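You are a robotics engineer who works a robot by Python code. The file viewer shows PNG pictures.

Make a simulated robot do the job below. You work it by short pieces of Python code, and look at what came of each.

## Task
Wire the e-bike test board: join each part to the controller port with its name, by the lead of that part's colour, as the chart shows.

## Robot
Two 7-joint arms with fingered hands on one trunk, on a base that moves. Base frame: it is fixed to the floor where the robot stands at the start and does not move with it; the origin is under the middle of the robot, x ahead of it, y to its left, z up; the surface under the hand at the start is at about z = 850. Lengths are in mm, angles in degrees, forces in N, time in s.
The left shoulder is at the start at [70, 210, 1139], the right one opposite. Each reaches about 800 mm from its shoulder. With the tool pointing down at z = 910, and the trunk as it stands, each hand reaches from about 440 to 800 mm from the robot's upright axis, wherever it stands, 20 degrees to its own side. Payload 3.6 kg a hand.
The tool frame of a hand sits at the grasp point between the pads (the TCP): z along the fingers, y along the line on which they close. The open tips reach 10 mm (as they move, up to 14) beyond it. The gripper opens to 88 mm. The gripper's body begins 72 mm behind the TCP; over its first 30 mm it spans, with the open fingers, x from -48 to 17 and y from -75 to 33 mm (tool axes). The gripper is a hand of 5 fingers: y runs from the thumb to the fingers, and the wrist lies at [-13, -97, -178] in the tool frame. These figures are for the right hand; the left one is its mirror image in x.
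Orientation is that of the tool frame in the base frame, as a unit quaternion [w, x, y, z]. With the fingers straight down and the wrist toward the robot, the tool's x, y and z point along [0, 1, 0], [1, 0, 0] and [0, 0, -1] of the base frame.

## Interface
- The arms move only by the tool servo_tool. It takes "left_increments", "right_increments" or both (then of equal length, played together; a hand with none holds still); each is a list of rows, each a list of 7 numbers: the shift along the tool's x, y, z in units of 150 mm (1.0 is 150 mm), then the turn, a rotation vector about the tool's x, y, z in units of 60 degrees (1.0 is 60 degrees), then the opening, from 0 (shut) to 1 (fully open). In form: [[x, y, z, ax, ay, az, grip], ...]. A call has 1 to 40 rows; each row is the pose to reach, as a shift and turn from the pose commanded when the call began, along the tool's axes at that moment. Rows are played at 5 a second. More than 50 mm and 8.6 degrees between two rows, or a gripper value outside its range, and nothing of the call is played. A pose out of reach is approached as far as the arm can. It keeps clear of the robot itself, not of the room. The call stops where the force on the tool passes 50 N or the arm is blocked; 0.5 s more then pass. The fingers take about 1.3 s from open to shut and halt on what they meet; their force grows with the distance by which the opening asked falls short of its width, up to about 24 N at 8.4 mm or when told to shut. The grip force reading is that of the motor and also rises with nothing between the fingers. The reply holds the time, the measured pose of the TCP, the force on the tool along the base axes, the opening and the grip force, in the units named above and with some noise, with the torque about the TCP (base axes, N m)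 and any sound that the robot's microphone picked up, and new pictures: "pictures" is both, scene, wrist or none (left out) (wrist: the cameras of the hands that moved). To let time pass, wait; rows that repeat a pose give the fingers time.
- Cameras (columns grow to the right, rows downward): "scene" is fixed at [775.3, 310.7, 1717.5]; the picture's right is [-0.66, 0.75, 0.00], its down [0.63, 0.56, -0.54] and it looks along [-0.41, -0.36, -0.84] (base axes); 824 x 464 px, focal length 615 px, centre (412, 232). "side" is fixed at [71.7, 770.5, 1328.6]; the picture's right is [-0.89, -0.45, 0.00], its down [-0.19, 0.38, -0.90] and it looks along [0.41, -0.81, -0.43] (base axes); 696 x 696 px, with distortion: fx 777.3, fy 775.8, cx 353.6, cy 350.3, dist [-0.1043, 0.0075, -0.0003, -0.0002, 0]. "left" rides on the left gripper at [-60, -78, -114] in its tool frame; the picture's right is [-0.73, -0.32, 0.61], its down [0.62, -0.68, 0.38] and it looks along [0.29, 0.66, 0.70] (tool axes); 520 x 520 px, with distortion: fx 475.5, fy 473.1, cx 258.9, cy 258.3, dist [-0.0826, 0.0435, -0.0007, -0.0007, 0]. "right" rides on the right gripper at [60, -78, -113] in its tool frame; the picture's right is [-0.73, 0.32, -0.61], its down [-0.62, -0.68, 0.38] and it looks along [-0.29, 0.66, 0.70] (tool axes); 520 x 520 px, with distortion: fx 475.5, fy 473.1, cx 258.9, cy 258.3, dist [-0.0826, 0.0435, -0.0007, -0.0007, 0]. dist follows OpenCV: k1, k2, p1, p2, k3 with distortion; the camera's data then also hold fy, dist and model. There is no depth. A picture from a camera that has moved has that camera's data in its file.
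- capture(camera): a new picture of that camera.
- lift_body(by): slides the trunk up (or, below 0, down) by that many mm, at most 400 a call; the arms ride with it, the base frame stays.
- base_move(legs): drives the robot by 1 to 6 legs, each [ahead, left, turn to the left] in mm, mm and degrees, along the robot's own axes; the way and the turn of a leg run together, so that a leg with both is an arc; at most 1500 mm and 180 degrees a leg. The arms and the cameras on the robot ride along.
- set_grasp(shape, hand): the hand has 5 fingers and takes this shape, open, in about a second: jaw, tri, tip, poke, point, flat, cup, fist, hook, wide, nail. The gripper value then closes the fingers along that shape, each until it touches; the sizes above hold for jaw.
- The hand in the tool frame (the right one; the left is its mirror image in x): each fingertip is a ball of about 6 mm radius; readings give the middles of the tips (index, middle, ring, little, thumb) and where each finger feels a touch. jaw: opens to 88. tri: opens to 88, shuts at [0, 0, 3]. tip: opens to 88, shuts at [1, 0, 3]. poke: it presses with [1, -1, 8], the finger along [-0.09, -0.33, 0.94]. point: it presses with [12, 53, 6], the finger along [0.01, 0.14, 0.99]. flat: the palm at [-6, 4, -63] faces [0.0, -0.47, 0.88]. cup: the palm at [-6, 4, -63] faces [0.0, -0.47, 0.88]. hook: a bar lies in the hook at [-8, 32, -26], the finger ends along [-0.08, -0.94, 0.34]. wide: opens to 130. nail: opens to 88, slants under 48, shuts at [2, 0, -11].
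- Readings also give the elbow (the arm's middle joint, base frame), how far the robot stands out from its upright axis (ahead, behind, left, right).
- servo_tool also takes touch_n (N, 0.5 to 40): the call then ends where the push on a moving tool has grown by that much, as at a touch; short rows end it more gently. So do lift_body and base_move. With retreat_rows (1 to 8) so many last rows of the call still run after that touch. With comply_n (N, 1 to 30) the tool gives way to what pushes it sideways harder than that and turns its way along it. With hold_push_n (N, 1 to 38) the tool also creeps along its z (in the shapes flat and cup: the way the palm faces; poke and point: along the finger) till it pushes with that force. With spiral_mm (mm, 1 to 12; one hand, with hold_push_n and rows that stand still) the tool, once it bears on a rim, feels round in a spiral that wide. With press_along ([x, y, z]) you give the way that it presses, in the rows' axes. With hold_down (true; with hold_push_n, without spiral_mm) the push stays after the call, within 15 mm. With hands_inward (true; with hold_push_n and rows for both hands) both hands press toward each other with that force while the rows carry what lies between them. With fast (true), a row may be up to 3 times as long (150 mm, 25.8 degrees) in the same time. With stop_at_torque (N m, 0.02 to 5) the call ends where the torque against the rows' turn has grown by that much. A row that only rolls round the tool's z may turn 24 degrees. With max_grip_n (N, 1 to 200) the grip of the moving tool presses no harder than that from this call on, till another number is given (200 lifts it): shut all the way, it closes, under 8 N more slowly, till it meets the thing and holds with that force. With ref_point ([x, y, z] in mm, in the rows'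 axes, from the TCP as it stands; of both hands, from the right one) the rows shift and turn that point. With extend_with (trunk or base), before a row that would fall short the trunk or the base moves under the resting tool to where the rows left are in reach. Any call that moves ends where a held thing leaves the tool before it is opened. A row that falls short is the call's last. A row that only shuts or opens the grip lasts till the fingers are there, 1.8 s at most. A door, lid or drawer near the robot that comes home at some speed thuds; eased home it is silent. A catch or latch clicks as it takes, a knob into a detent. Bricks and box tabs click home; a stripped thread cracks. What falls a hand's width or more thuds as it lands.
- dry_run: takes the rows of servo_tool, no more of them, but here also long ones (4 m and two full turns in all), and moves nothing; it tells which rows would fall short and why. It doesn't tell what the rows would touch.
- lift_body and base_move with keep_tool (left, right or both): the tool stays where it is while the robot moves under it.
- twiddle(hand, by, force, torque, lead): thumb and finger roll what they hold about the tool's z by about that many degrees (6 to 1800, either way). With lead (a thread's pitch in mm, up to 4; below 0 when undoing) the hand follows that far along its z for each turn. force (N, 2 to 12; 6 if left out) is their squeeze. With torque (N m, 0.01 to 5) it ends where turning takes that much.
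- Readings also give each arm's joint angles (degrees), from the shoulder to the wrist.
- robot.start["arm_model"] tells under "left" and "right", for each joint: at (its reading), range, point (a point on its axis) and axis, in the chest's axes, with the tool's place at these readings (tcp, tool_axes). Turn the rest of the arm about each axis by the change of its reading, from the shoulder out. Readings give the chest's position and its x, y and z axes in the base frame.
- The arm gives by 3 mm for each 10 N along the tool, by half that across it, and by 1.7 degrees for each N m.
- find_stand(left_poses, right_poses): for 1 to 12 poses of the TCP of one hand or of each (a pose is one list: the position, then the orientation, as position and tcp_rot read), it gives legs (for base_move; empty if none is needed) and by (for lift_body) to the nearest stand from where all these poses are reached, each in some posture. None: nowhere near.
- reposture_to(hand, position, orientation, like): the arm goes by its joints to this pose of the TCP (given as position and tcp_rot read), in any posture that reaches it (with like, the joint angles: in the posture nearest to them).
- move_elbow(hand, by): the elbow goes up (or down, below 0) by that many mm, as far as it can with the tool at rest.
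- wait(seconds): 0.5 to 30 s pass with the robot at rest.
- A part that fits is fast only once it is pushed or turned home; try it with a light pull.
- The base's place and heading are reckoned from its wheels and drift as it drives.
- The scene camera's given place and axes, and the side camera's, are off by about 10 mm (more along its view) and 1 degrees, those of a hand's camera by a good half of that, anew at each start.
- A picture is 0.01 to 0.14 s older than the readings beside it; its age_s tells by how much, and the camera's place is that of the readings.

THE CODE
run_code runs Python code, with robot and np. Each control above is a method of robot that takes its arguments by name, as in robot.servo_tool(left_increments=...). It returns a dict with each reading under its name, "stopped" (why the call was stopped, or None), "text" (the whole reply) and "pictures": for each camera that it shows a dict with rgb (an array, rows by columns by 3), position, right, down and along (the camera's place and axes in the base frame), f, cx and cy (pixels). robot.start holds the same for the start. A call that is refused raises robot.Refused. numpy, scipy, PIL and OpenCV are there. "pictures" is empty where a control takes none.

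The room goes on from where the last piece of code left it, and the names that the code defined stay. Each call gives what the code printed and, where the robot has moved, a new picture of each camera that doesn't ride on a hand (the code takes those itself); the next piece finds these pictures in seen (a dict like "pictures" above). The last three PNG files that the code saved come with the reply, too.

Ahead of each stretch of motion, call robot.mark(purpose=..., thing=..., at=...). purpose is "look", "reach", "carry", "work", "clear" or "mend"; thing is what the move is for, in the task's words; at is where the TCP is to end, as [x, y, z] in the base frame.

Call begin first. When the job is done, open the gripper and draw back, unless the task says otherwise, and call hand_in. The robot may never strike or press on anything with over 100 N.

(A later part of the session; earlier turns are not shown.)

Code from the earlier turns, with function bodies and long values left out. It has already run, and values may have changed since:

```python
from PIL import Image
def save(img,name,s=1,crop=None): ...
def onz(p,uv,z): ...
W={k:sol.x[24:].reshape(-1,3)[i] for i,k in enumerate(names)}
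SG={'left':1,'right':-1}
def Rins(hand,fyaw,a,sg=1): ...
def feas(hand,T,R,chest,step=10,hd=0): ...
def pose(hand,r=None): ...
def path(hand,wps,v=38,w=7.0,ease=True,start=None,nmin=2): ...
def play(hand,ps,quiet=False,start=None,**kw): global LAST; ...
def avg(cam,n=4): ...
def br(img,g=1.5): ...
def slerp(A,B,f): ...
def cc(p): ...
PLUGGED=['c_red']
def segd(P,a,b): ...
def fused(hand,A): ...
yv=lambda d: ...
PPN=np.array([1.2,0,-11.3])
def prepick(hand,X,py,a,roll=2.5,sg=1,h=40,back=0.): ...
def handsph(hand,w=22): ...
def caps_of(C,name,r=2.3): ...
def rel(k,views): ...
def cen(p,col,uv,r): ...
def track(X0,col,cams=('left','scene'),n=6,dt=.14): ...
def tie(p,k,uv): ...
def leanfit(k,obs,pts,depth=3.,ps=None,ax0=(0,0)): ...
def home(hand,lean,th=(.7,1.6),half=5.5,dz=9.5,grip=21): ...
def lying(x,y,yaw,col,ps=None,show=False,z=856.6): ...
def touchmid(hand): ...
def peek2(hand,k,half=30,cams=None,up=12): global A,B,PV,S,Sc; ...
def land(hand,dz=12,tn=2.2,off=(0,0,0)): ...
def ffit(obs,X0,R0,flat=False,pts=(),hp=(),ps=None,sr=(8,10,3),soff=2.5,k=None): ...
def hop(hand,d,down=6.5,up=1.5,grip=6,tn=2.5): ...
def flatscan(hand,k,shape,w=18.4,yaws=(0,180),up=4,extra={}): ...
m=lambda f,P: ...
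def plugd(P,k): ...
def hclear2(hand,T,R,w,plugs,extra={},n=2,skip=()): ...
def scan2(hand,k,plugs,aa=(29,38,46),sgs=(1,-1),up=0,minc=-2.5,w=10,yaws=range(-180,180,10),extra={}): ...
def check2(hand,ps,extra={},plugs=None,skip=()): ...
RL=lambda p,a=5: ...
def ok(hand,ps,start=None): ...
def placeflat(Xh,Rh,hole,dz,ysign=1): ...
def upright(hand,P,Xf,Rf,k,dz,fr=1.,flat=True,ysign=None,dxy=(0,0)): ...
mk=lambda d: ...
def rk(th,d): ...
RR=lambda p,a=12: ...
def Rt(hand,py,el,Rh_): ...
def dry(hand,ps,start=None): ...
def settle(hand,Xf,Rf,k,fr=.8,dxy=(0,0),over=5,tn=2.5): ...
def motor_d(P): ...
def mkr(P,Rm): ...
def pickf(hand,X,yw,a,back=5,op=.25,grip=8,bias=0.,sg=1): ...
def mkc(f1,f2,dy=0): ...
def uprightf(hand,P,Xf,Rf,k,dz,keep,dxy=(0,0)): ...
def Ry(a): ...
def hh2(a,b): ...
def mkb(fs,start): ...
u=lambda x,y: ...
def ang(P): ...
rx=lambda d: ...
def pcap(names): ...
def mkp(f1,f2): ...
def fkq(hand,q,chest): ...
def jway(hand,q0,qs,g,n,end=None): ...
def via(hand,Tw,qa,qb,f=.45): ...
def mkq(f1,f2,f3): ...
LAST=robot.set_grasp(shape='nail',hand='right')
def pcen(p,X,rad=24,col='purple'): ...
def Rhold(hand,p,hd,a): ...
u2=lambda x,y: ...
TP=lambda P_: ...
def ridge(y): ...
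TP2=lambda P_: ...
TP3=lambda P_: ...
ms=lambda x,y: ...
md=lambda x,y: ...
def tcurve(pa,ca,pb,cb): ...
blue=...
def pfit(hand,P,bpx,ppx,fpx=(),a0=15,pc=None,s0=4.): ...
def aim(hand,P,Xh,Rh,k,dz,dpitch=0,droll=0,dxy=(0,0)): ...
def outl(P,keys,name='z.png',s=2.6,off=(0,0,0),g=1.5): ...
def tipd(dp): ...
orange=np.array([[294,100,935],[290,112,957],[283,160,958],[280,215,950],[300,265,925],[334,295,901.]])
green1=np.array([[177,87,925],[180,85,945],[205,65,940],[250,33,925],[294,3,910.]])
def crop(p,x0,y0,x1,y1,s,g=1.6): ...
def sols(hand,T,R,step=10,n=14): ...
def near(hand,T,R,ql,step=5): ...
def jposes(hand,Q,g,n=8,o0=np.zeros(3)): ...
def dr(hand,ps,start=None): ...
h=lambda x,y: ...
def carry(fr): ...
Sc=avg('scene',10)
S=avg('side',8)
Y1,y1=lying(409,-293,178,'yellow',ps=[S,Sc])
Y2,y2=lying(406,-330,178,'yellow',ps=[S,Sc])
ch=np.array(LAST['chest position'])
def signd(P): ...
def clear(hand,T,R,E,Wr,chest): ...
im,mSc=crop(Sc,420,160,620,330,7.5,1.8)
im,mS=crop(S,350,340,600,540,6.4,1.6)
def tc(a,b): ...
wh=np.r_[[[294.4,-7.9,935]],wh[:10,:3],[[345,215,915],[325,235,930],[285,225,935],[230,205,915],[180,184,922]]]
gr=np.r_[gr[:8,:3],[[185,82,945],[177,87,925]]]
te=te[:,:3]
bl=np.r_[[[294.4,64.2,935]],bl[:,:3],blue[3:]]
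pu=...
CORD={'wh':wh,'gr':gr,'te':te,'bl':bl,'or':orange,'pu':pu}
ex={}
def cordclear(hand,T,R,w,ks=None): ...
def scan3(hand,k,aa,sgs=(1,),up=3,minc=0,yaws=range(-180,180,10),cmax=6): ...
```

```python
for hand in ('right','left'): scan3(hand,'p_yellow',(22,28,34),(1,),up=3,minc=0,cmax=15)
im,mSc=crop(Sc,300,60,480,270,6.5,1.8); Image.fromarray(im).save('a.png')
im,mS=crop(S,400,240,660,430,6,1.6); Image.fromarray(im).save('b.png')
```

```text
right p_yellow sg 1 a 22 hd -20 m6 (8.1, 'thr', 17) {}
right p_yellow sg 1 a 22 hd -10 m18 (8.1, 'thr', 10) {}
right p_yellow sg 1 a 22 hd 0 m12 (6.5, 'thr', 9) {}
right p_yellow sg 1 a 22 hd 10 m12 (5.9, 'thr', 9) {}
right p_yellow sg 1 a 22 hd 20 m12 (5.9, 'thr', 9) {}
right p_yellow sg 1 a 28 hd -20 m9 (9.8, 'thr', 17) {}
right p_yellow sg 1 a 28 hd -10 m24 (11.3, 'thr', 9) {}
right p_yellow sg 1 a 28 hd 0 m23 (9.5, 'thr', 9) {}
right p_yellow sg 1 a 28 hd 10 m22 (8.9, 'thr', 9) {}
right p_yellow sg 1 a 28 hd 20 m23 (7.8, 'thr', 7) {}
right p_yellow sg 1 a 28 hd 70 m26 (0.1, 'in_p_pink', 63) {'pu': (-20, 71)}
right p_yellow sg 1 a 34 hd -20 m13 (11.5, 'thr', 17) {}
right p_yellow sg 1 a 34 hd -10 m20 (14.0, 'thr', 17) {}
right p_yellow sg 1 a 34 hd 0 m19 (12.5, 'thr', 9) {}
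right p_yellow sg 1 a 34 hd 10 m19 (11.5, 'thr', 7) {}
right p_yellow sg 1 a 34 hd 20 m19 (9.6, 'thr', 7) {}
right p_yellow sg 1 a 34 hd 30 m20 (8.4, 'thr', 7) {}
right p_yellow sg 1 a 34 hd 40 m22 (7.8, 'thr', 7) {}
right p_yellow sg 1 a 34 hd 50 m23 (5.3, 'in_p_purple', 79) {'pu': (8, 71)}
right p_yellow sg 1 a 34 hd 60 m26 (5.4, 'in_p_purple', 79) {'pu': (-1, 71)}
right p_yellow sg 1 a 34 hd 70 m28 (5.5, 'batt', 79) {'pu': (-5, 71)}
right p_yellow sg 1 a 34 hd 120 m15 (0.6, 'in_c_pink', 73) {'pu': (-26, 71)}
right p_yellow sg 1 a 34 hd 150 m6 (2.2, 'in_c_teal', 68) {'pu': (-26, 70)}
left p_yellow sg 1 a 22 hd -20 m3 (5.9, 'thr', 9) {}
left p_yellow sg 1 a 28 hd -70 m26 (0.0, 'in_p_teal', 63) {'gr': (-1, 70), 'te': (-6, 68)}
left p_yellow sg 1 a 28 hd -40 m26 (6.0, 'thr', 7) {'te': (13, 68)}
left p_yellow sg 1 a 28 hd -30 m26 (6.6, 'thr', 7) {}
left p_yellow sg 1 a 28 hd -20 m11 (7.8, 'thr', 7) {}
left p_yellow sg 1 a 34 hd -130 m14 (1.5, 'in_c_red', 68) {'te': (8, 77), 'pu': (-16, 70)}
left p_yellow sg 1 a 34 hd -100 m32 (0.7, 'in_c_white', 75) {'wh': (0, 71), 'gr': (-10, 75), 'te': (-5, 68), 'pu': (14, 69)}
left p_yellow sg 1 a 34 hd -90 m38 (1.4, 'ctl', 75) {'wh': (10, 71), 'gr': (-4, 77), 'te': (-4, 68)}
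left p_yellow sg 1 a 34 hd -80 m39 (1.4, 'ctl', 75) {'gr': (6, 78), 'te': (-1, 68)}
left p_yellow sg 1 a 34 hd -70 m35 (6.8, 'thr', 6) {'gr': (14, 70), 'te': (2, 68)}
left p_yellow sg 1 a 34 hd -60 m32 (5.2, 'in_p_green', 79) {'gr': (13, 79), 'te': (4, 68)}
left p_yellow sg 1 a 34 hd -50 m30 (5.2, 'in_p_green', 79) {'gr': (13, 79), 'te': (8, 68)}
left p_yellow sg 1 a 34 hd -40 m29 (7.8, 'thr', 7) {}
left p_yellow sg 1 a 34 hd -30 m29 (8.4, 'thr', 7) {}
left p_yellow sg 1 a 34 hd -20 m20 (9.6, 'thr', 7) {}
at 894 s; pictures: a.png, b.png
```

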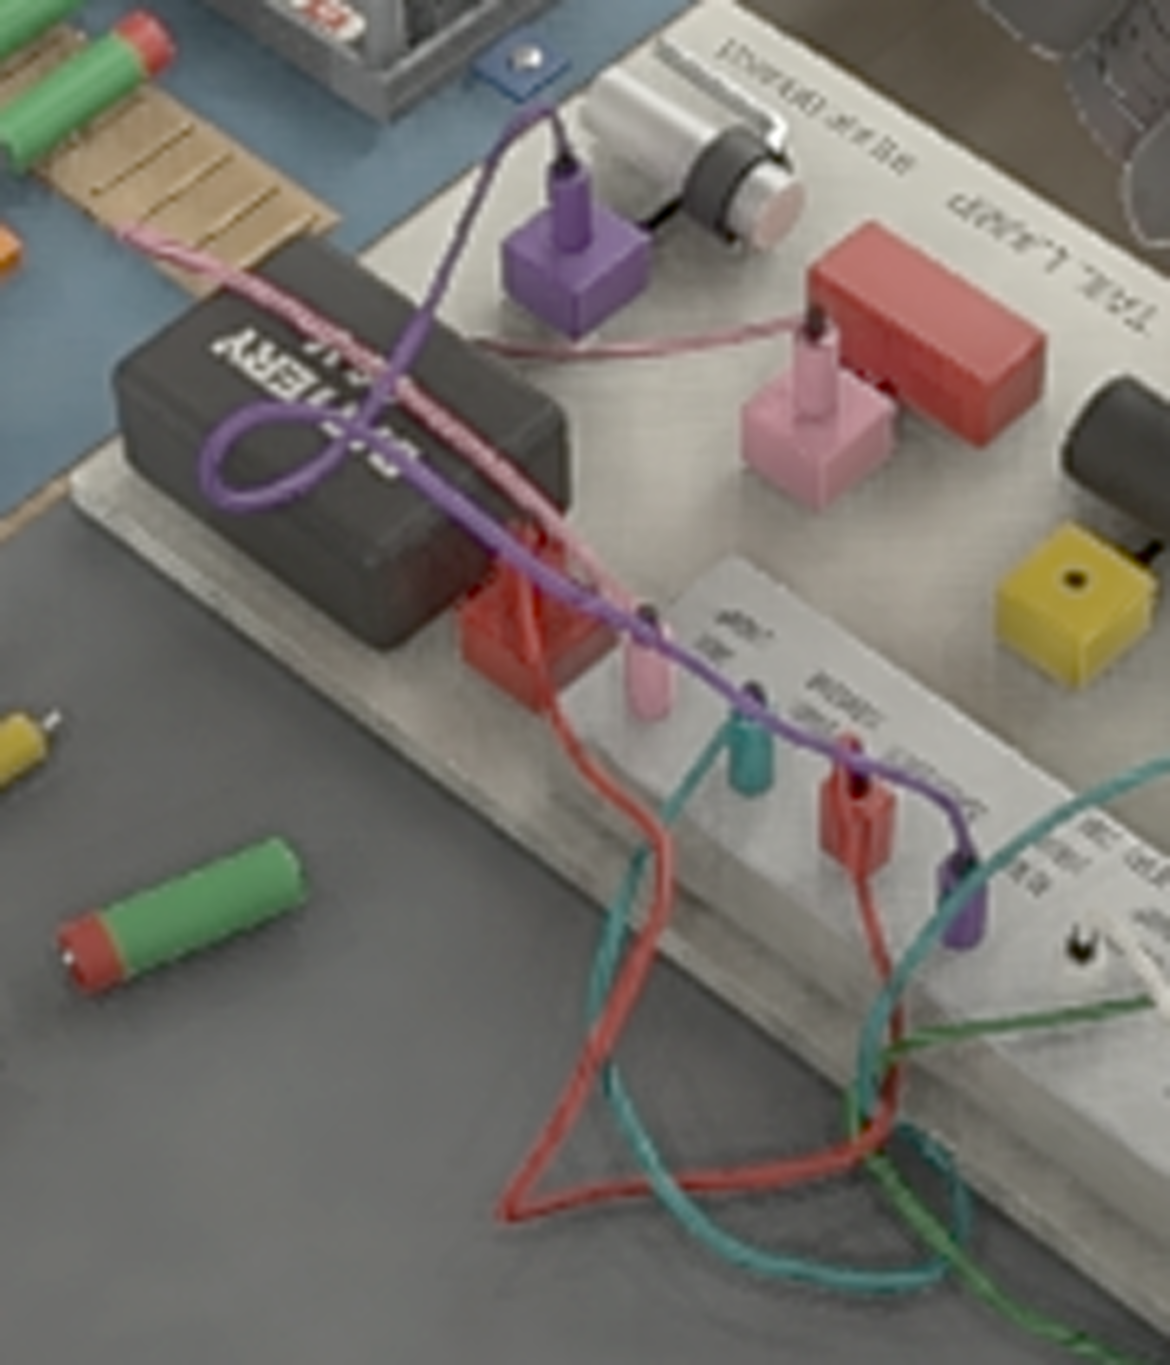

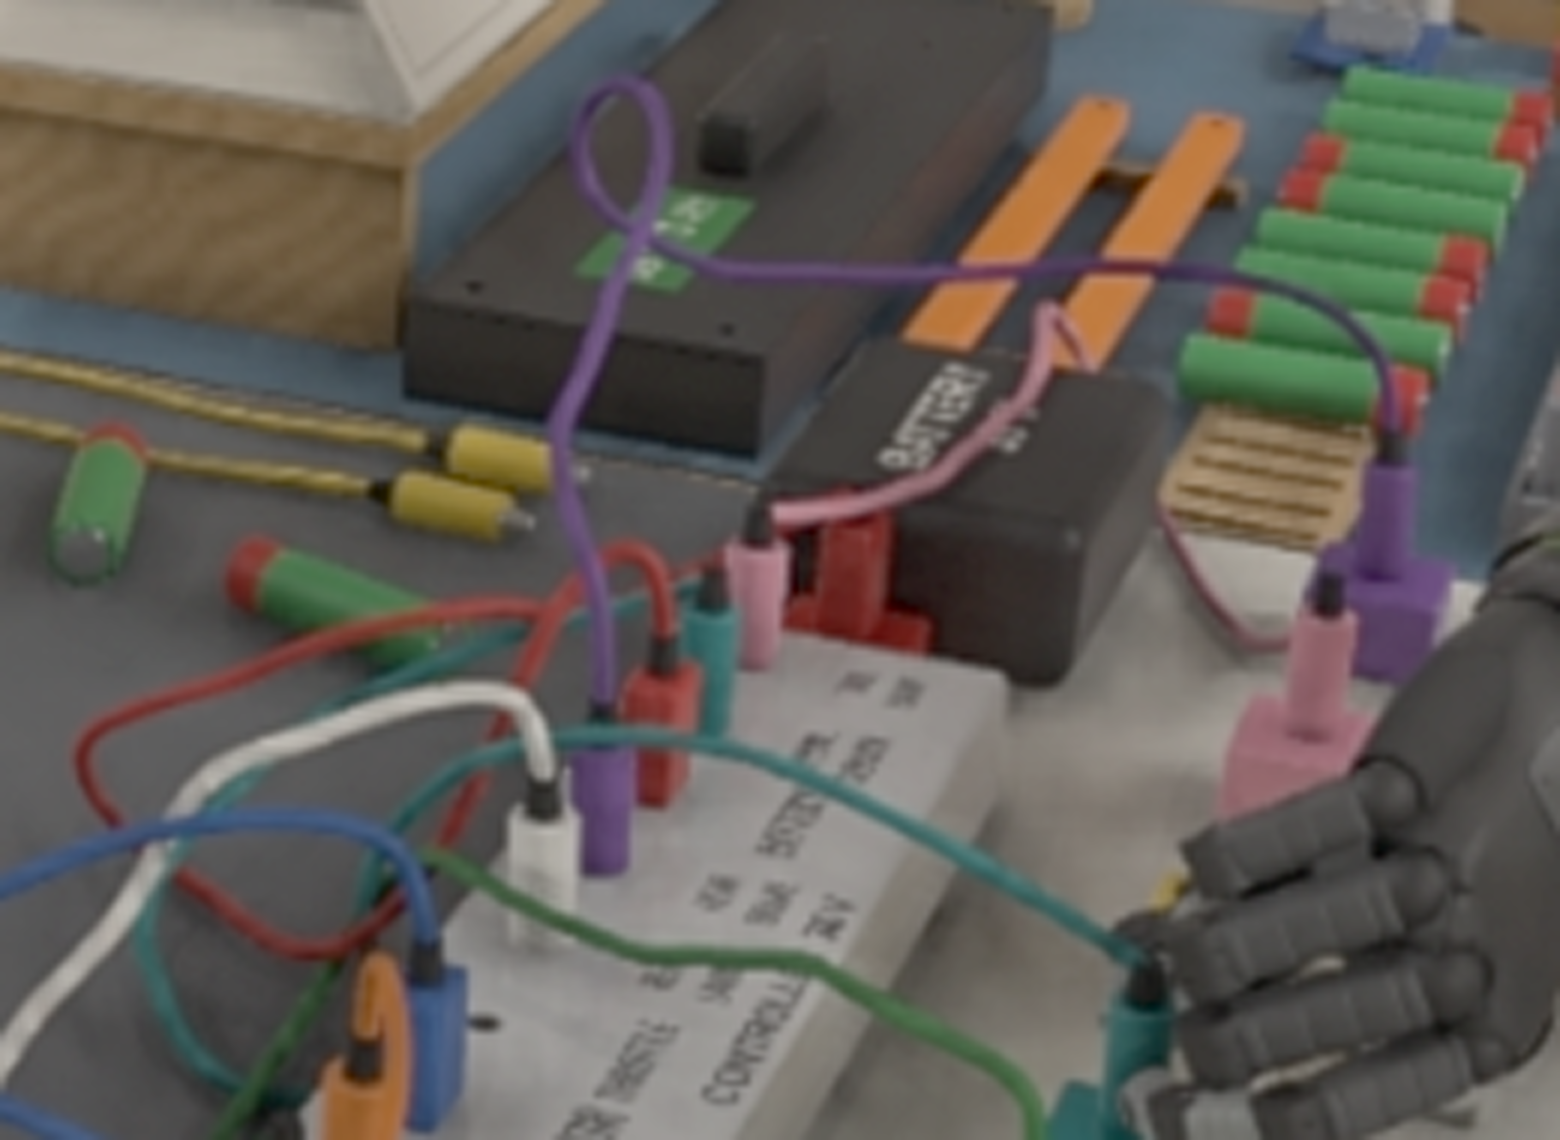

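```python
p1=tc([(620,615),(520,555),(430,485),(370,435),(310,405),(250,410),(210,460)],[(560,430),(600,320),(645,230),(668,160),(655,100),(620,78)])
p2=tc([(215,485),(250,505),(305,487),(350,435),(395,375),(430,310),(470,215),(505,145),(545,108)],[(620,78),(585,110),(582,165),(615,215),(700,262),(900,272),(1200,270),(1320,300),(1380,370)])
r1=tc([(530,620),(560,730),(620,790),(665,850),(640,960),(590,1070),(510,1215)],[(790,520),(680,580),(540,608),(450,605),(340,635),(200,695),(100,730),(82,770)])
r2=tc([(850,745),(860,860),(885,970),(895,1080)],[(665,640),(655,570),(620,548),(570,590),(520,680),(470,790),(420,890)])
t1=tc([(725,735),(680,800),(635,870),(605,980)],[(700,595),(600,612),(520,635),(400,680),(280,750),(180,850),(150,950)])
print(p1.round(),p2.round(),r1.round(),r2.round(),t1.round(),sep='\n')
```

```text
[[ 328. -130.  980.    0.]
 [ 331. -160.  980.    0.]
 [ 334. -188.  986.    0.]
 [ 337. -205.  995.    0.]
 [ 343. -219. 1000.    1.]
 [ 348. -237.  988.    0.]
 [ 351. -252.  962.    0.]]
[[ 364. -234.  977.    0.]
 [ 356. -232.  964.    1.]
 [ 357. -208.  990.    0.]
 [ 349. -199. 1008.    0.]
 [ 296. -241.  958.    0.]
 [ 274. -250.  958.    1.]
 [ 242. -267.  959.    1.]
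 [ 216. -279.  957.    0.]
 [ 198. -282.  956.    2.]]
[[ 304. -187.  910.    0.]
 [ 322. -159.  906.    0.]
 [ 330. -130.  912.    0.]
 [ 340. -105.  920.    0.]
 [ 366.  -89.  914.    0.]
 [ 391.  -82.  900.    0.]
 [ 423.  -80.  872.    0.]]
[[302. -78. 950.   0.]
 [316. -61. 932.   0.]
 [323. -45. 908.   0.]
 [333. -32. 883.   5.]]
[[ 305. -117.  924.    0.]
 [ 324. -115.  916.    0.]
 [ 342. -113.  906.    0.]
 [ 365. -102.  893.    0.]]
at 894 s; pictures: none, as the robot has not moved
```

```python
CORD['pu']=np.r_[pu[:5],p1[:6,:3],[[358,-246,975],[356,-232,964],[335,-225,962]],p2[4:,:3],[[180,-292,940],[177,-293.7,925]]]
CORD['r1']=np.r_[[[284,-204,925]],r1[:,:3],[[385,-55,868],[345,-30,878]]]; CORD['r2']=np.r_[[[294,-80,935]],r2[:,:3]]; CORD['t1']=np.r_[[[294,-116,933]],t1[:,:3],[[395,-60,875],[390,-10,855],[350,-5,853]]]
CORD['pi']=np.array([[294,-152,933],[285,-200,920],[275,-290,915],[285,-370,905]],float)
ex={}
for k,C in CORD.items(): ex.update(caps_of(np.array(C,float),k+'_'))
def armclear(hand,ps):
    out=[]
    for p,R_,g in ps:
        H=handsph(hand,22); out.append(int((signd(p+H[:,:3]@R_.T)-H[:,3]).min()))
    print('  sign',out)
for yaw in (175,170,165):
    for a in (8,11,14):
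        T_,R_=prepick('right',Y1-yv(yaw)*4+[0,10,0],yaw,a,1,1,-4); f=feas('right',T_,R_,ch,8)
        H=handsph('right',22); P_=T_+H[:,:3]@R_.T
        print(yaw,'a%d m%d %s'%(a,f[0],f[1].round().astype(int).tolist()),'sign',(signd(P_)-H[:,3]).min().round(),hclear2('right',T_,R_,22,PLUGGED,{**pcap(['y2']),**ex},4,('mat',)))
T_,R_=prepick('right',Y1-yv(172)*4+[0,10,0],172,12,1,1,-4); sols('right',T_,R_,15)
```

```text
175 a8 m19 [58, 46, -113, 60, -32, 45, 73] sign 23.0 [(-0.2, 'y2', 15), (16.5, 'cell2', 6), (18.4, 'cell1', 51), (24.5, 'stand', 68)]
175 a11 m13 [57, 44, -113, 56, -32, 49, 74] sign 16.0 [(-0.2, 'y2', 15), (16.4, 'cell2', 6), (17.1, 'cell1', 51), (21.7, 'stand', 68)]
175 a14 m5 [57, 42, -113, 52, -32, 53, 76] sign 8.0 [(-0.3, 'y2', 15), (16.1, 'cell1', 51), (16.3, 'cell2', 6), (19.2, 'stand', 68)]
170 a8 m19 [51, 49, -102, 62, -42, 44, 81] sign 28.0 [(-0.4, 'y2', 15), (16.3, 'cell2', 6), (18.6, 'cell1', 51), (24.6, 'stand', 68)]
170 a11 m15 [57, 46, -113, 59, -31, 45, 77] sign 20.0 [(-0.4, 'y2', 15), (16.3, 'cell2', 6), (17.4, 'cell1', 51), (21.0, 'stand', 68)]
170 a14 m11 [57, 44, -112, 55, -30, 50, 78] sign 13.0 [(-0.5, 'y2', 15), (16.2, 'cell2', 6), (16.4, 'cell1', 51), (17.7, 'stand', 68)]
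165 a8 m20 [51, 50, -101, 65, -41, 40, 84] sign 32.0 [(-0.3, 'y2', 15), (16.3, 'cell2', 6), (19.2, 'cell1', 51), (25.4, 'stand', 68)]
165 a11 m16 [51, 48, -101, 61, -40, 44, 85] sign 25.0 [(-0.4, 'y2', 15), (16.3, 'cell2', 6), (18.1, 'cell1', 51), (21.2, 'stand', 68)]
165 a14 m12 [56, 46, -112, 58, -29, 46, 81] sign 18.0 [(-0.6, 'y2', 15), (16.3, 'cell2', 6), (17.1, 'cell1', 51), (17.2, 'stand', 68)]
   (14, [56, 45, -110, 57, 146, -49, -103], [259, -406, 1242])
   (14, [46, 46, -90, 57, 129, -54, -96], [238, -410, 1221])
   (14, [36, 45, -70, 57, 113, -60, -91], [218, -406, 1198])
   (14, [28, 41, -51, 57, 99, -67, -89], [201, -395, 1176])
   (6, [22, 36, -34, 57, 86, -74, -89], [189, -378, 1154])
   (2, [65, -2, 132, 57, -78, -78, -148], [340, -222, 1237])
   (1, [70, 3, 146, 57, -91, -71, -149], [347, -245, 1256])
   (0, [70, 36, -146, 57, 6, 45, 58], [302, -378, 1273])
   (14, [64, 41, -129, 57, -14, 46, 68], [282, -395, 1259])
   (14, [56, 45, -110, 57, -34, 49, 77], [259, -406, 1242])
   (14, [46, 46, -90, 57, -51, 54, 84], [238, -410, 1221])
   (14, [36, 45, -70, 57, -67, 60, 89], [218, -406, 1198])
   (14, [28, 41, -51, 57, -81, 67, 91], [201, -395, 1176])
   (6, [22, 36, -34, 57, -94, 74, 91], [189, -378, 1154])
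   (2, [65, -2, 132, 57, 102, 78, 32], [340, -222, 1237])
   (1, [70, 3, 146, 57, 89, 71, 31], [347, -245, 1256])
at 894 s; pictures: none, as the robot has not moved
```

```python
T,R=pose('right'); f_=R[:,2]
ya=172.
Tp,Rp=prepick('right',Y1-yv(ya)*4+[0,4,0],ya,12,1,1,42)
wp=[(T-f_*14+[0,0,4],R,.2),(T-f_*24+[0,0,18],R,.2),(np.array([178,-22,975.]),slerp(R,Rp,.08),.25),(np.array([275,-100,1045.]),slerp(R,Rp,.42),.25),(np.array([395,-235,1060.]),slerp(R,Rp,.82),.25),(Tp+[6,0,100],slerp(R,Rp,.95),.25),(Tp,Rp,.25)]
ps=[(T-f_*5+[0,0,3],R,.2)]+path('right',wp,v=30,w=7)
print([p[0].round().astype(int).tolist() for p in ps])
check2('right',ps,ex); armclear('right',ps); ok('right',ps)
```

```text
[[183, -7, 901], [178, -9, 906], [171, -14, 932], [175, -20, 960], [188, -30, 981], [207, -46, 996], [227, -62, 1011], [247, -78, 1025], [267, -94, 1038], [287, -113, 1046], [306, -135, 1049], [325, -157, 1051], [345, -179, 1054], [364, -200, 1056], [383, -222, 1058], [397, -242, 1049], [406, -260, 1029], [413, -278, 1007], [417, -288, 982], [416, -290, 953], [414, -290, 924], [413, -290, 902], [412, -290, 892]]
right 23 margin [28, 28, 26, 19, 12, 7, 2, 0, -1, 0, 3, 8, 13, 20, 27, 34, 34, 30, 28, 28, 29, 31, 32]
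  clear [((0.3, 'in_p_teal', 0), 0), ((3.1, 'in_p_teal', 0), 1), ((15.0, 'in_p_teal', 0), 2), ((36.0, 'in_p_teal', 0), 3)]
  sign [424, 429, 437, 436, 427, 408, 387, 367, 348, 325, 299, 273, 245, 215, 186, 157, 128, 100, 78, 64, 50, 39, 35]
right hand would fall short: row 9, 10 (row 9: joint 4 at its end (1 is at the shoulder); short by 27.0 mm and 5.0 degrees; another posture of the arm reaches the last pose; with extend_with the robot looks for a place from which the rows are in reach)
at 894 s; pictures: scene, side
```

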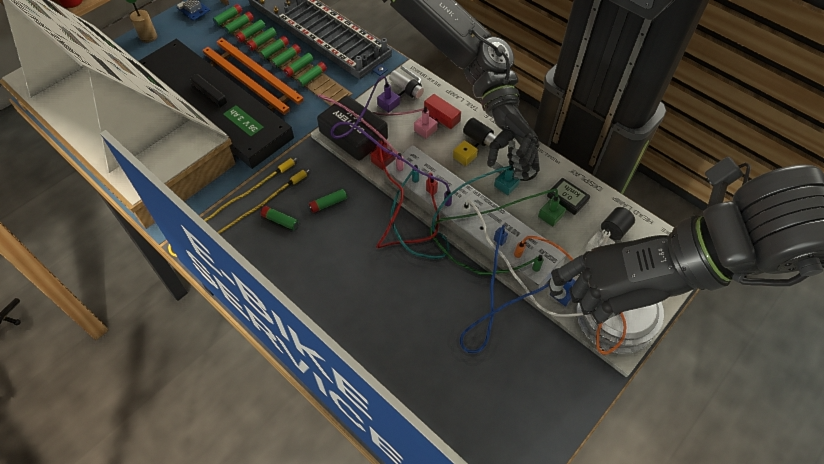

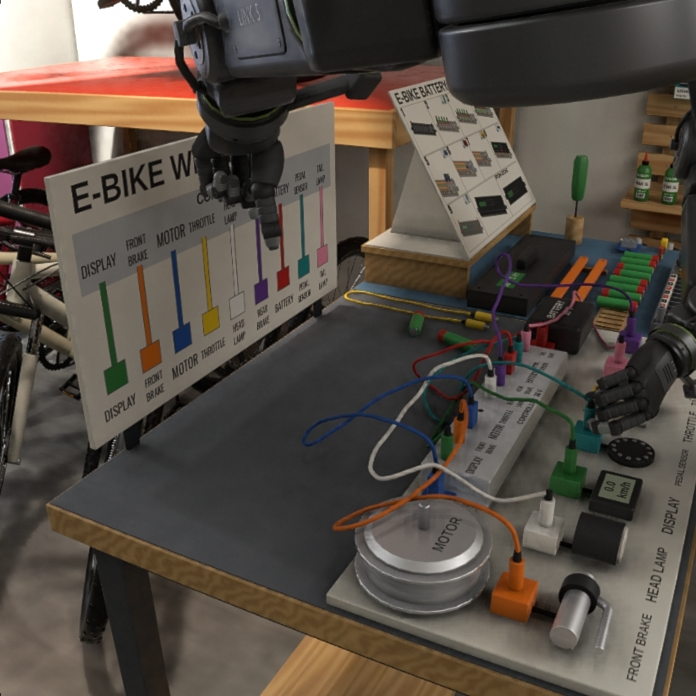

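```python
wp=[(T-f_*16+[0,0,4],R,.2),(T-f_*27+[0,0,18],R,.2),(np.array([182,-14,968.]),slerp(R,Rp,.1),.25),(np.array([285,-10,1005.]),slerp(R,Rp,.42),.25),(np.array([400,-90,1035.]),slerp(R,Rp,.68),.25),(np.array([440,-220,1035.]),slerp(R,Rp,.86),.25),(Tp+[8,0,85],slerp(R,Rp,.96),.25),(Tp,Rp,.25)]
ps=[(T-f_*5+[0,0,3],R,.2),(T-f_*14+[0,0,4],R,.2)]+path('right',wp[1:],v=30,w=7,start=(wp[0][0],R))
print([p[0].round().astype(int).tolist() for p in ps])
check2('right',ps,ex,skip=('in_p_teal',)); armclear('right',ps); good=ok('right',ps)
print([min((v[0],k) for k,v in cordclear('right',p,R_,22).items()) for p,R_,g in ps])
```

```text
[[183, -7, 901], [176, -10, 907], [169, -12, 921], [173, -14, 947], [191, -14, 968], [216, -13, 980], [244, -12, 990], [271, -12, 1000], [297, -19, 1008], [320, -35, 1014], [344, -51, 1020], [368, -67, 1027], [390, -85, 1032], [405, -108, 1035], [414, -136, 1035], [423, -164, 1035], [431, -192, 1035], [437, -219, 1032], [434, -242, 1017], [428, -264, 999], [422, -283, 979], [418, -290, 953], [415, -290, 924], [413, -290, 902], [412, -290, 892]]
right 25 margin [28, 28, 23, 22, 15, 11, 9, 8, 9, 11, 14, 18, 23, 27, 30, 34, 34, 37, 35, 31, 28, 27, 29, 31, 32]
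  clear [((10.4, 'te_0', 31), 0), ((18.1, 'p_teal', 0), 1), ((20.9, 'te_0', 0), 2), ((29.5, 'te_0', 0), 3)]
  sign [424, 430, 436, 438, 431, 416, 402, 386, 365, 340, 314, 287, 260, 233, 206, 179, 153, 129, 110, 92, 76, 62, 49, 39, 35]
every row is in reach
[(10, 'te'), (18, 'te'), (22, 'te'), (30, 'te'), (43, 'te'), (51, 'te'), (56, 'te'), (57, 'pu'), (54, 'pu'), (48, 'pu'), (53, 'pu'), (65, 'pu'), (80, 'pu'), (90, 'pu'), (87, 'pu'), (84, 'pu'), (88, 'pu'), (93, 'pu'), (83, 'pu'), (69, 'pu'), (60, 'pu'), (55, 'pu'), (54, 'pu'), (54, 'pu'), (56, 'pu')]
at 894 s; pictures: scene, side
```

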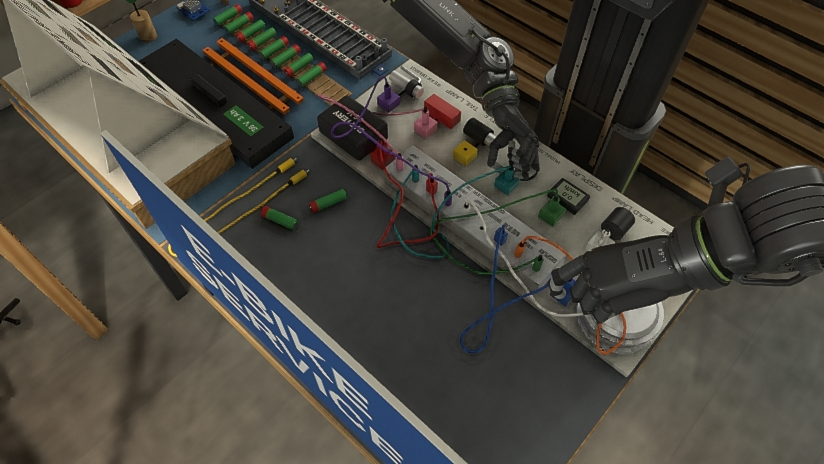

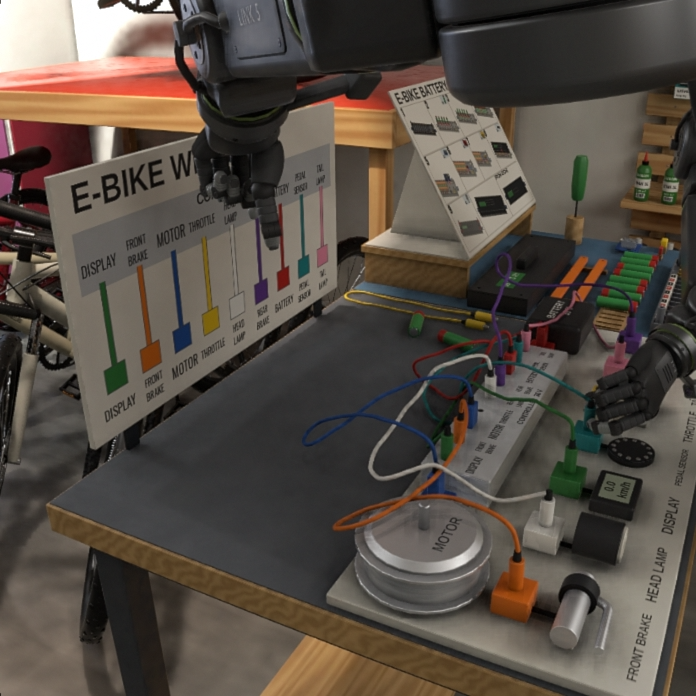

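```python
robot.mark(purpose='clear',thing='teal lead',at=[173,-14,947])
play('right',ps[:4],quiet=True,max_grip_n=6); print(LAST['right_force'],LAST['stopped'])
robot.mark(purpose='reach',thing='yellow lead, first plug',at=Tp.round().tolist())
if ok('right',ps[4:]): play('right',ps[4:])
B=avg('right',3); S=avg('side',6); Sc=avg('scene',6); save(br(B['rgb'],1.4),'b.png',2)
im,mS=crop(S,340,150,660,470,4,1.5); Image.fromarray(im).save('a.png')
```

```text
[0.6, -0.5, 0.4] None
every row is in reach
t 900.9 right pos [413.6, -291.8, 890.3] F [-0.2, -0.1, -0.4] M [0.05, 0.0, 0.0] w 22.5 gf 0.0 q [59.7, 52.7, -107.2, 69.0, 137.6, -48.5, -94.0] chest 1385.7 stopped None
   > right joints allow a turn about the tool's z of: [40.0, -50.0]
at 901 s; pictures: scene, side, b.png, a.png
```

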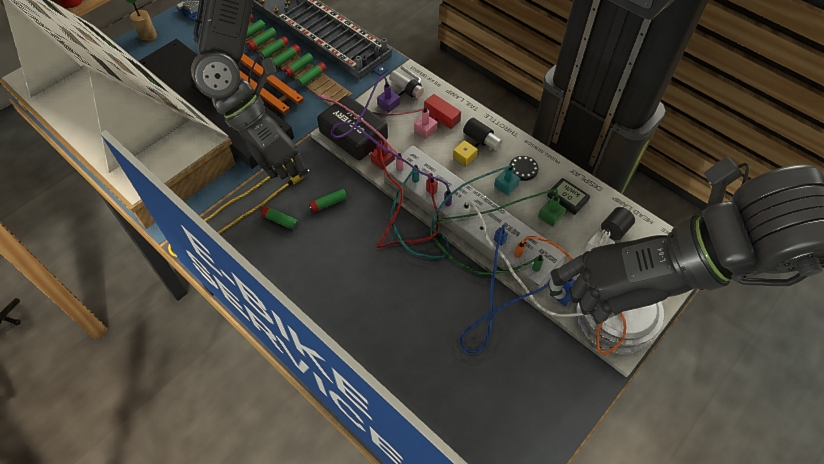

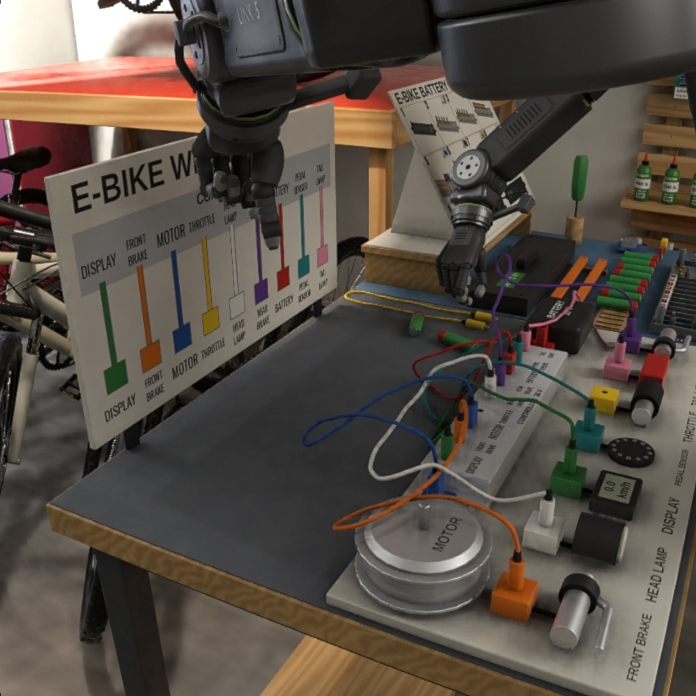

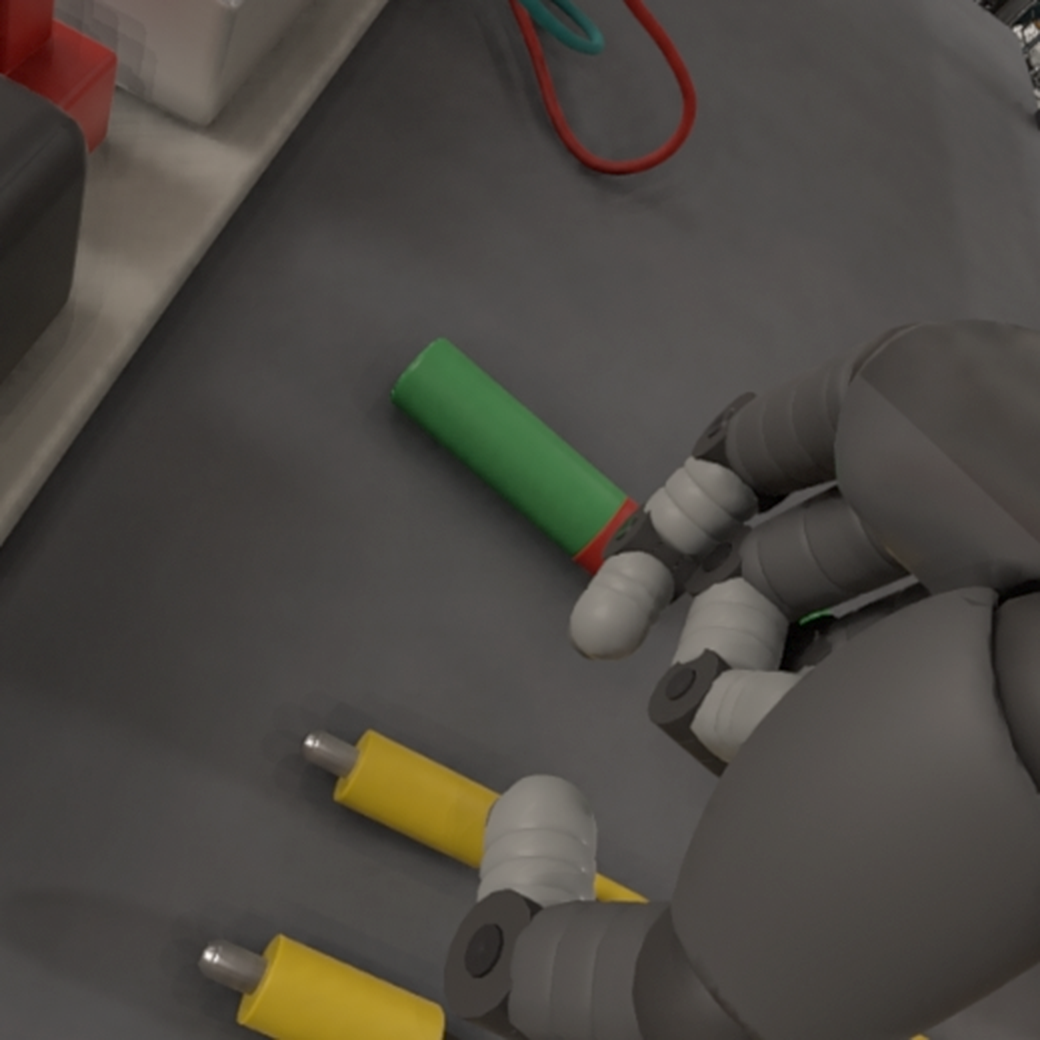

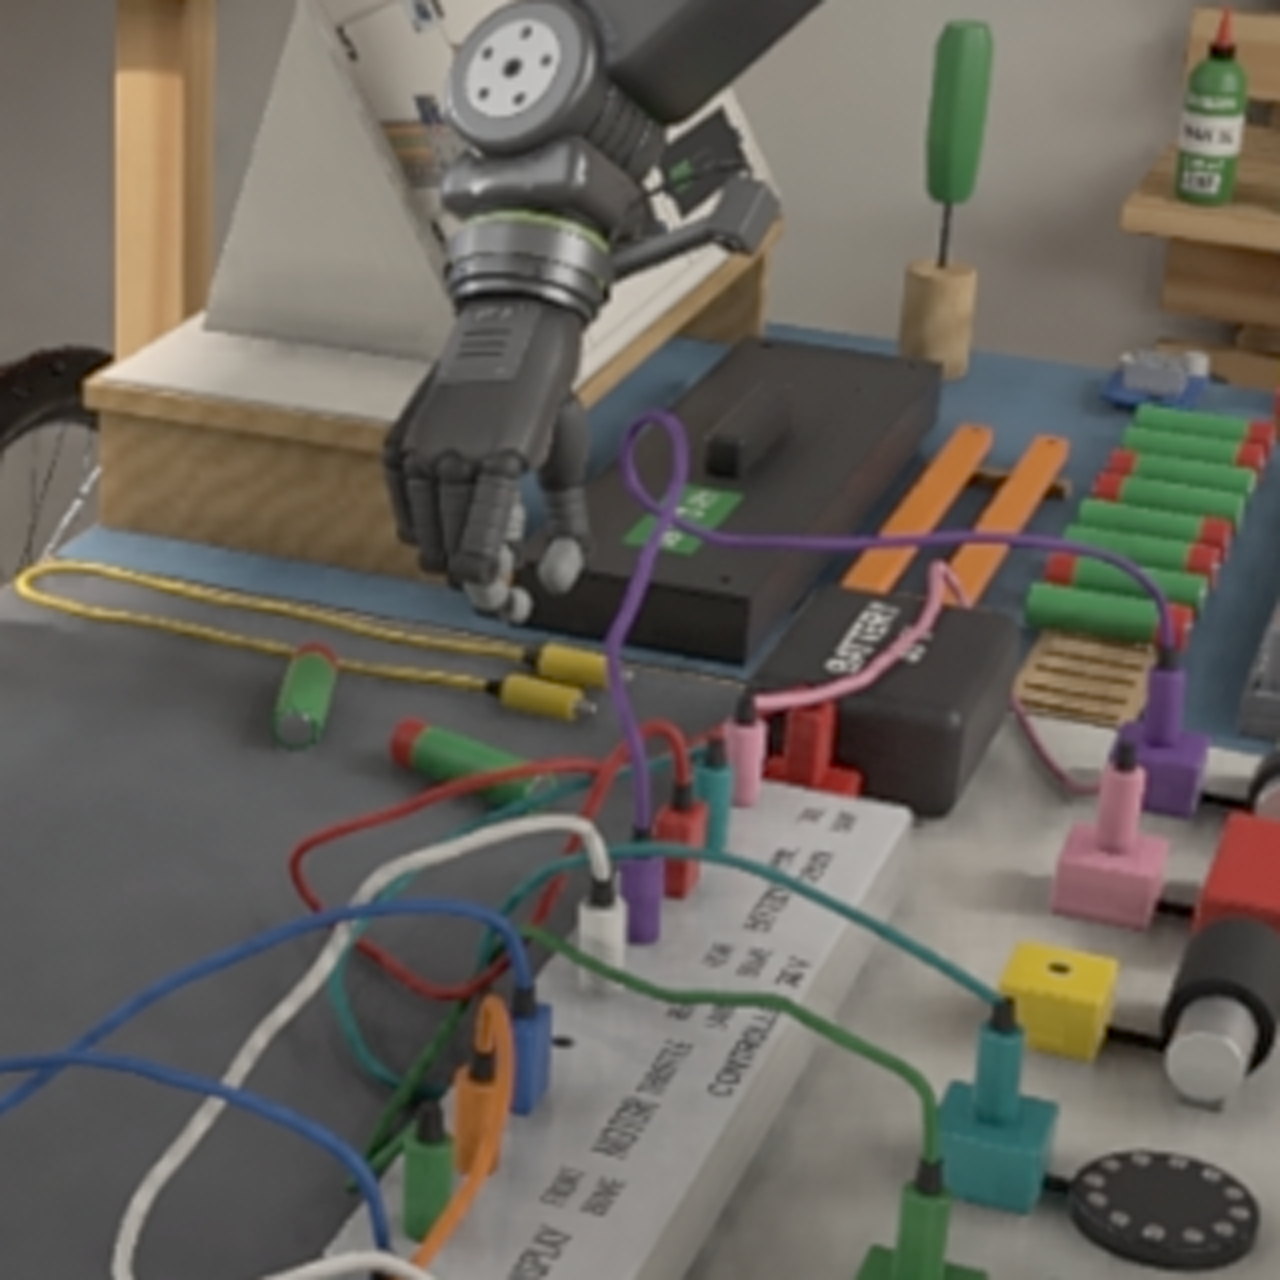

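```python
q=cc(B)
print('tips',onz(q,h(304,742),856.5),onz(q,h(202,957),856.5),'vs',Y1+24*yv(y1),Y2+24*yv(y2))
print('face',onz(q,h(352,765),856.5),onz(q,h(259,979),856.5),'vs',Y1+14.3*yv(y1),Y2+14.3*yv(y2))
print('mid',onz(q,h(487,830),856.5),onz(q,h(620,893),852.5))
print(LAST['right_fingertips'],pose('right')[0],fused('right',B)[0])
print('cell2',onz(q,h(417,366),859),onz(q,h(603,527),859))
```

```text
tips [ 387.47 -291.4   856.5 ] [ 384.77 -327.82  856.5 ] vs [ 385.39 -292.37  856.94] [ 382.   -328.72  856.44]
face [ 396.51 -291.97  856.5 ] [ 393.8  -328.13  856.5 ] vs [ 395.08 -292.8   856.94] [ 391.69 -329.14  856.44]
mid [ 423.04 -293.83  856.5 ] [ 453.18 -294.36  852.5 ]
[[2.0, 16.9, -10.4], [-7.3, -3.3, -38.8], [-21.3, -6.1, -46.7], [-29.5, -6.9, -52.5], [2.4, -17.5, -12.0]] [ 413.6 -291.8  890.3] [ 413.9  -291.72  891.02]
cell2 [ 380.34 -203.12  859.  ] [ 431.69 -220.98  859.  ]
at 901 s; pictures: none, as the robot has not moved
```

```python
Xy=np.array([410.8,-292.8,856.5]); st0=fused('right',B)
def at_(oy,hz): return np.array([Xy[0]+4,Xy[1]+oy,856.5+hz-.7])-Rp@PPN
ps=[(at_(oy,hz),Rp,.25) for oy,hz in [(2.5,36),(3,25),(3.5,15),(5.5,8.5),(7.5,5.5),(9.5,3.5),(10.5,2.5)]]
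if ok('right',ps,st0):
    robot.mark(purpose='reach',thing='yellow lead, first plug',at=ps[-1][0].round().tolist())
    play('right',ps,start=st0,touch_n=6)
    if not LAST['stopped']:
        T0,R0=pose('right')
        play('right',[(T0,R0,.25)]*4,hold_push_n=3.5,press_along=list(R0.T@[0,0,-1]))
        T0,R0=pose('right')
        play('right',[(T0,R0,0)]*2,hold_push_n=3.5,press_along=list(R0.T@[0,0,-1]),max_grip_n=6)
        w=LAST['right_gripper_width']
        if 6<w<11:
            robot.mark(purpose='carry',thing='yellow lead, first plug, to the throttle socket',at=[187,-101,912])
            T,R=pose('right'); play('right',[(T+[0,0,4],R,0),(T+[0,-1,11],R,0),(T+[1,-4,20],R,0),(T+[2,-7,28],R,0)],max_grip_n=6)
B=avg('right',3); S=avg('side',4); save(br(B['rgb'],1.4),'b.png',2)
im,mS=crop(S,340,220,560,380,5,1.5); Image.fromarray(im).save('a.png')
```

```text
every row is in reach
t 903.5 right pos [414.8, -281.8, 847.8] F [0.7, -0.4, -0.3] M [0.02, 0.0, 0.0] w 22.5 gf 0.1 q [54.4, 45.9, -106.2, 58.6, 141.7, -48.7, -99.8] chest 1382.7 stopped None
   > right joints allow a turn about the tool's z of: [50.0, -30.0]
t 904.7 right pos [414.3, -282.2, 845.9] F [0.8, -1.0, 3.8] M [0.03, -0.02, 0.01] w 22.8 gf 0.0 q [53.8, 45.3, -105.8, 57.4, 141.9, -49.0, -100.4] chest 1382.7 stopped None
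   > left_mean force: [-0.14, 0.31, 0.07]
   > right_mean force: [-0.05, -0.13, 0.47]
   > right_touch: [[-0.3, 14.1, -6.6], -, -, -, [-1.0, -12.4, -6.0]]
   > right joints allow a turn about the tool's z of: [50.0, -30.0]
t 905.8 right pos [414.3, -281.7, 845.5] F [0.6, -0.4, 0.7] M [0.02, -0.02, 0.01] w 10.8 gf 5.8 q [53.7, 45.2, -105.8, 57.4, 141.9, -49.0, -100.4] chest 1382.6 stopped None
   > left_mean force: [-0.43, -0.02, -0.12]
   > right_mean force: [0.28, 1.02, 3.12]
   > right_touch: [[1.3, 8.0, -9.5], -, -, -, [2.2, -7.7, -12.2]]
   > right joints allow a turn about the tool's z of: [50.0, -30.0]
t 907.2 right pos [416.1, -290.4, 871.4] F [-0.1, -0.1, 0.0] M [0.0, -0.02, 0.0] w 9.0 gf 2.9 q [57.2, 49.8, -106.2, 63.9, 139.2, -49.2, -96.6] chest 1382.7 stopped None
   > right_touch: [[2.6, 4.8, -9.6], -, -, -, [2.3, -7.8, -11.5]]
   > right joints allow a turn about the tool's z of: [50.0, -40.0]
at 907 s; pictures: scene, side, b.png, a.png
```

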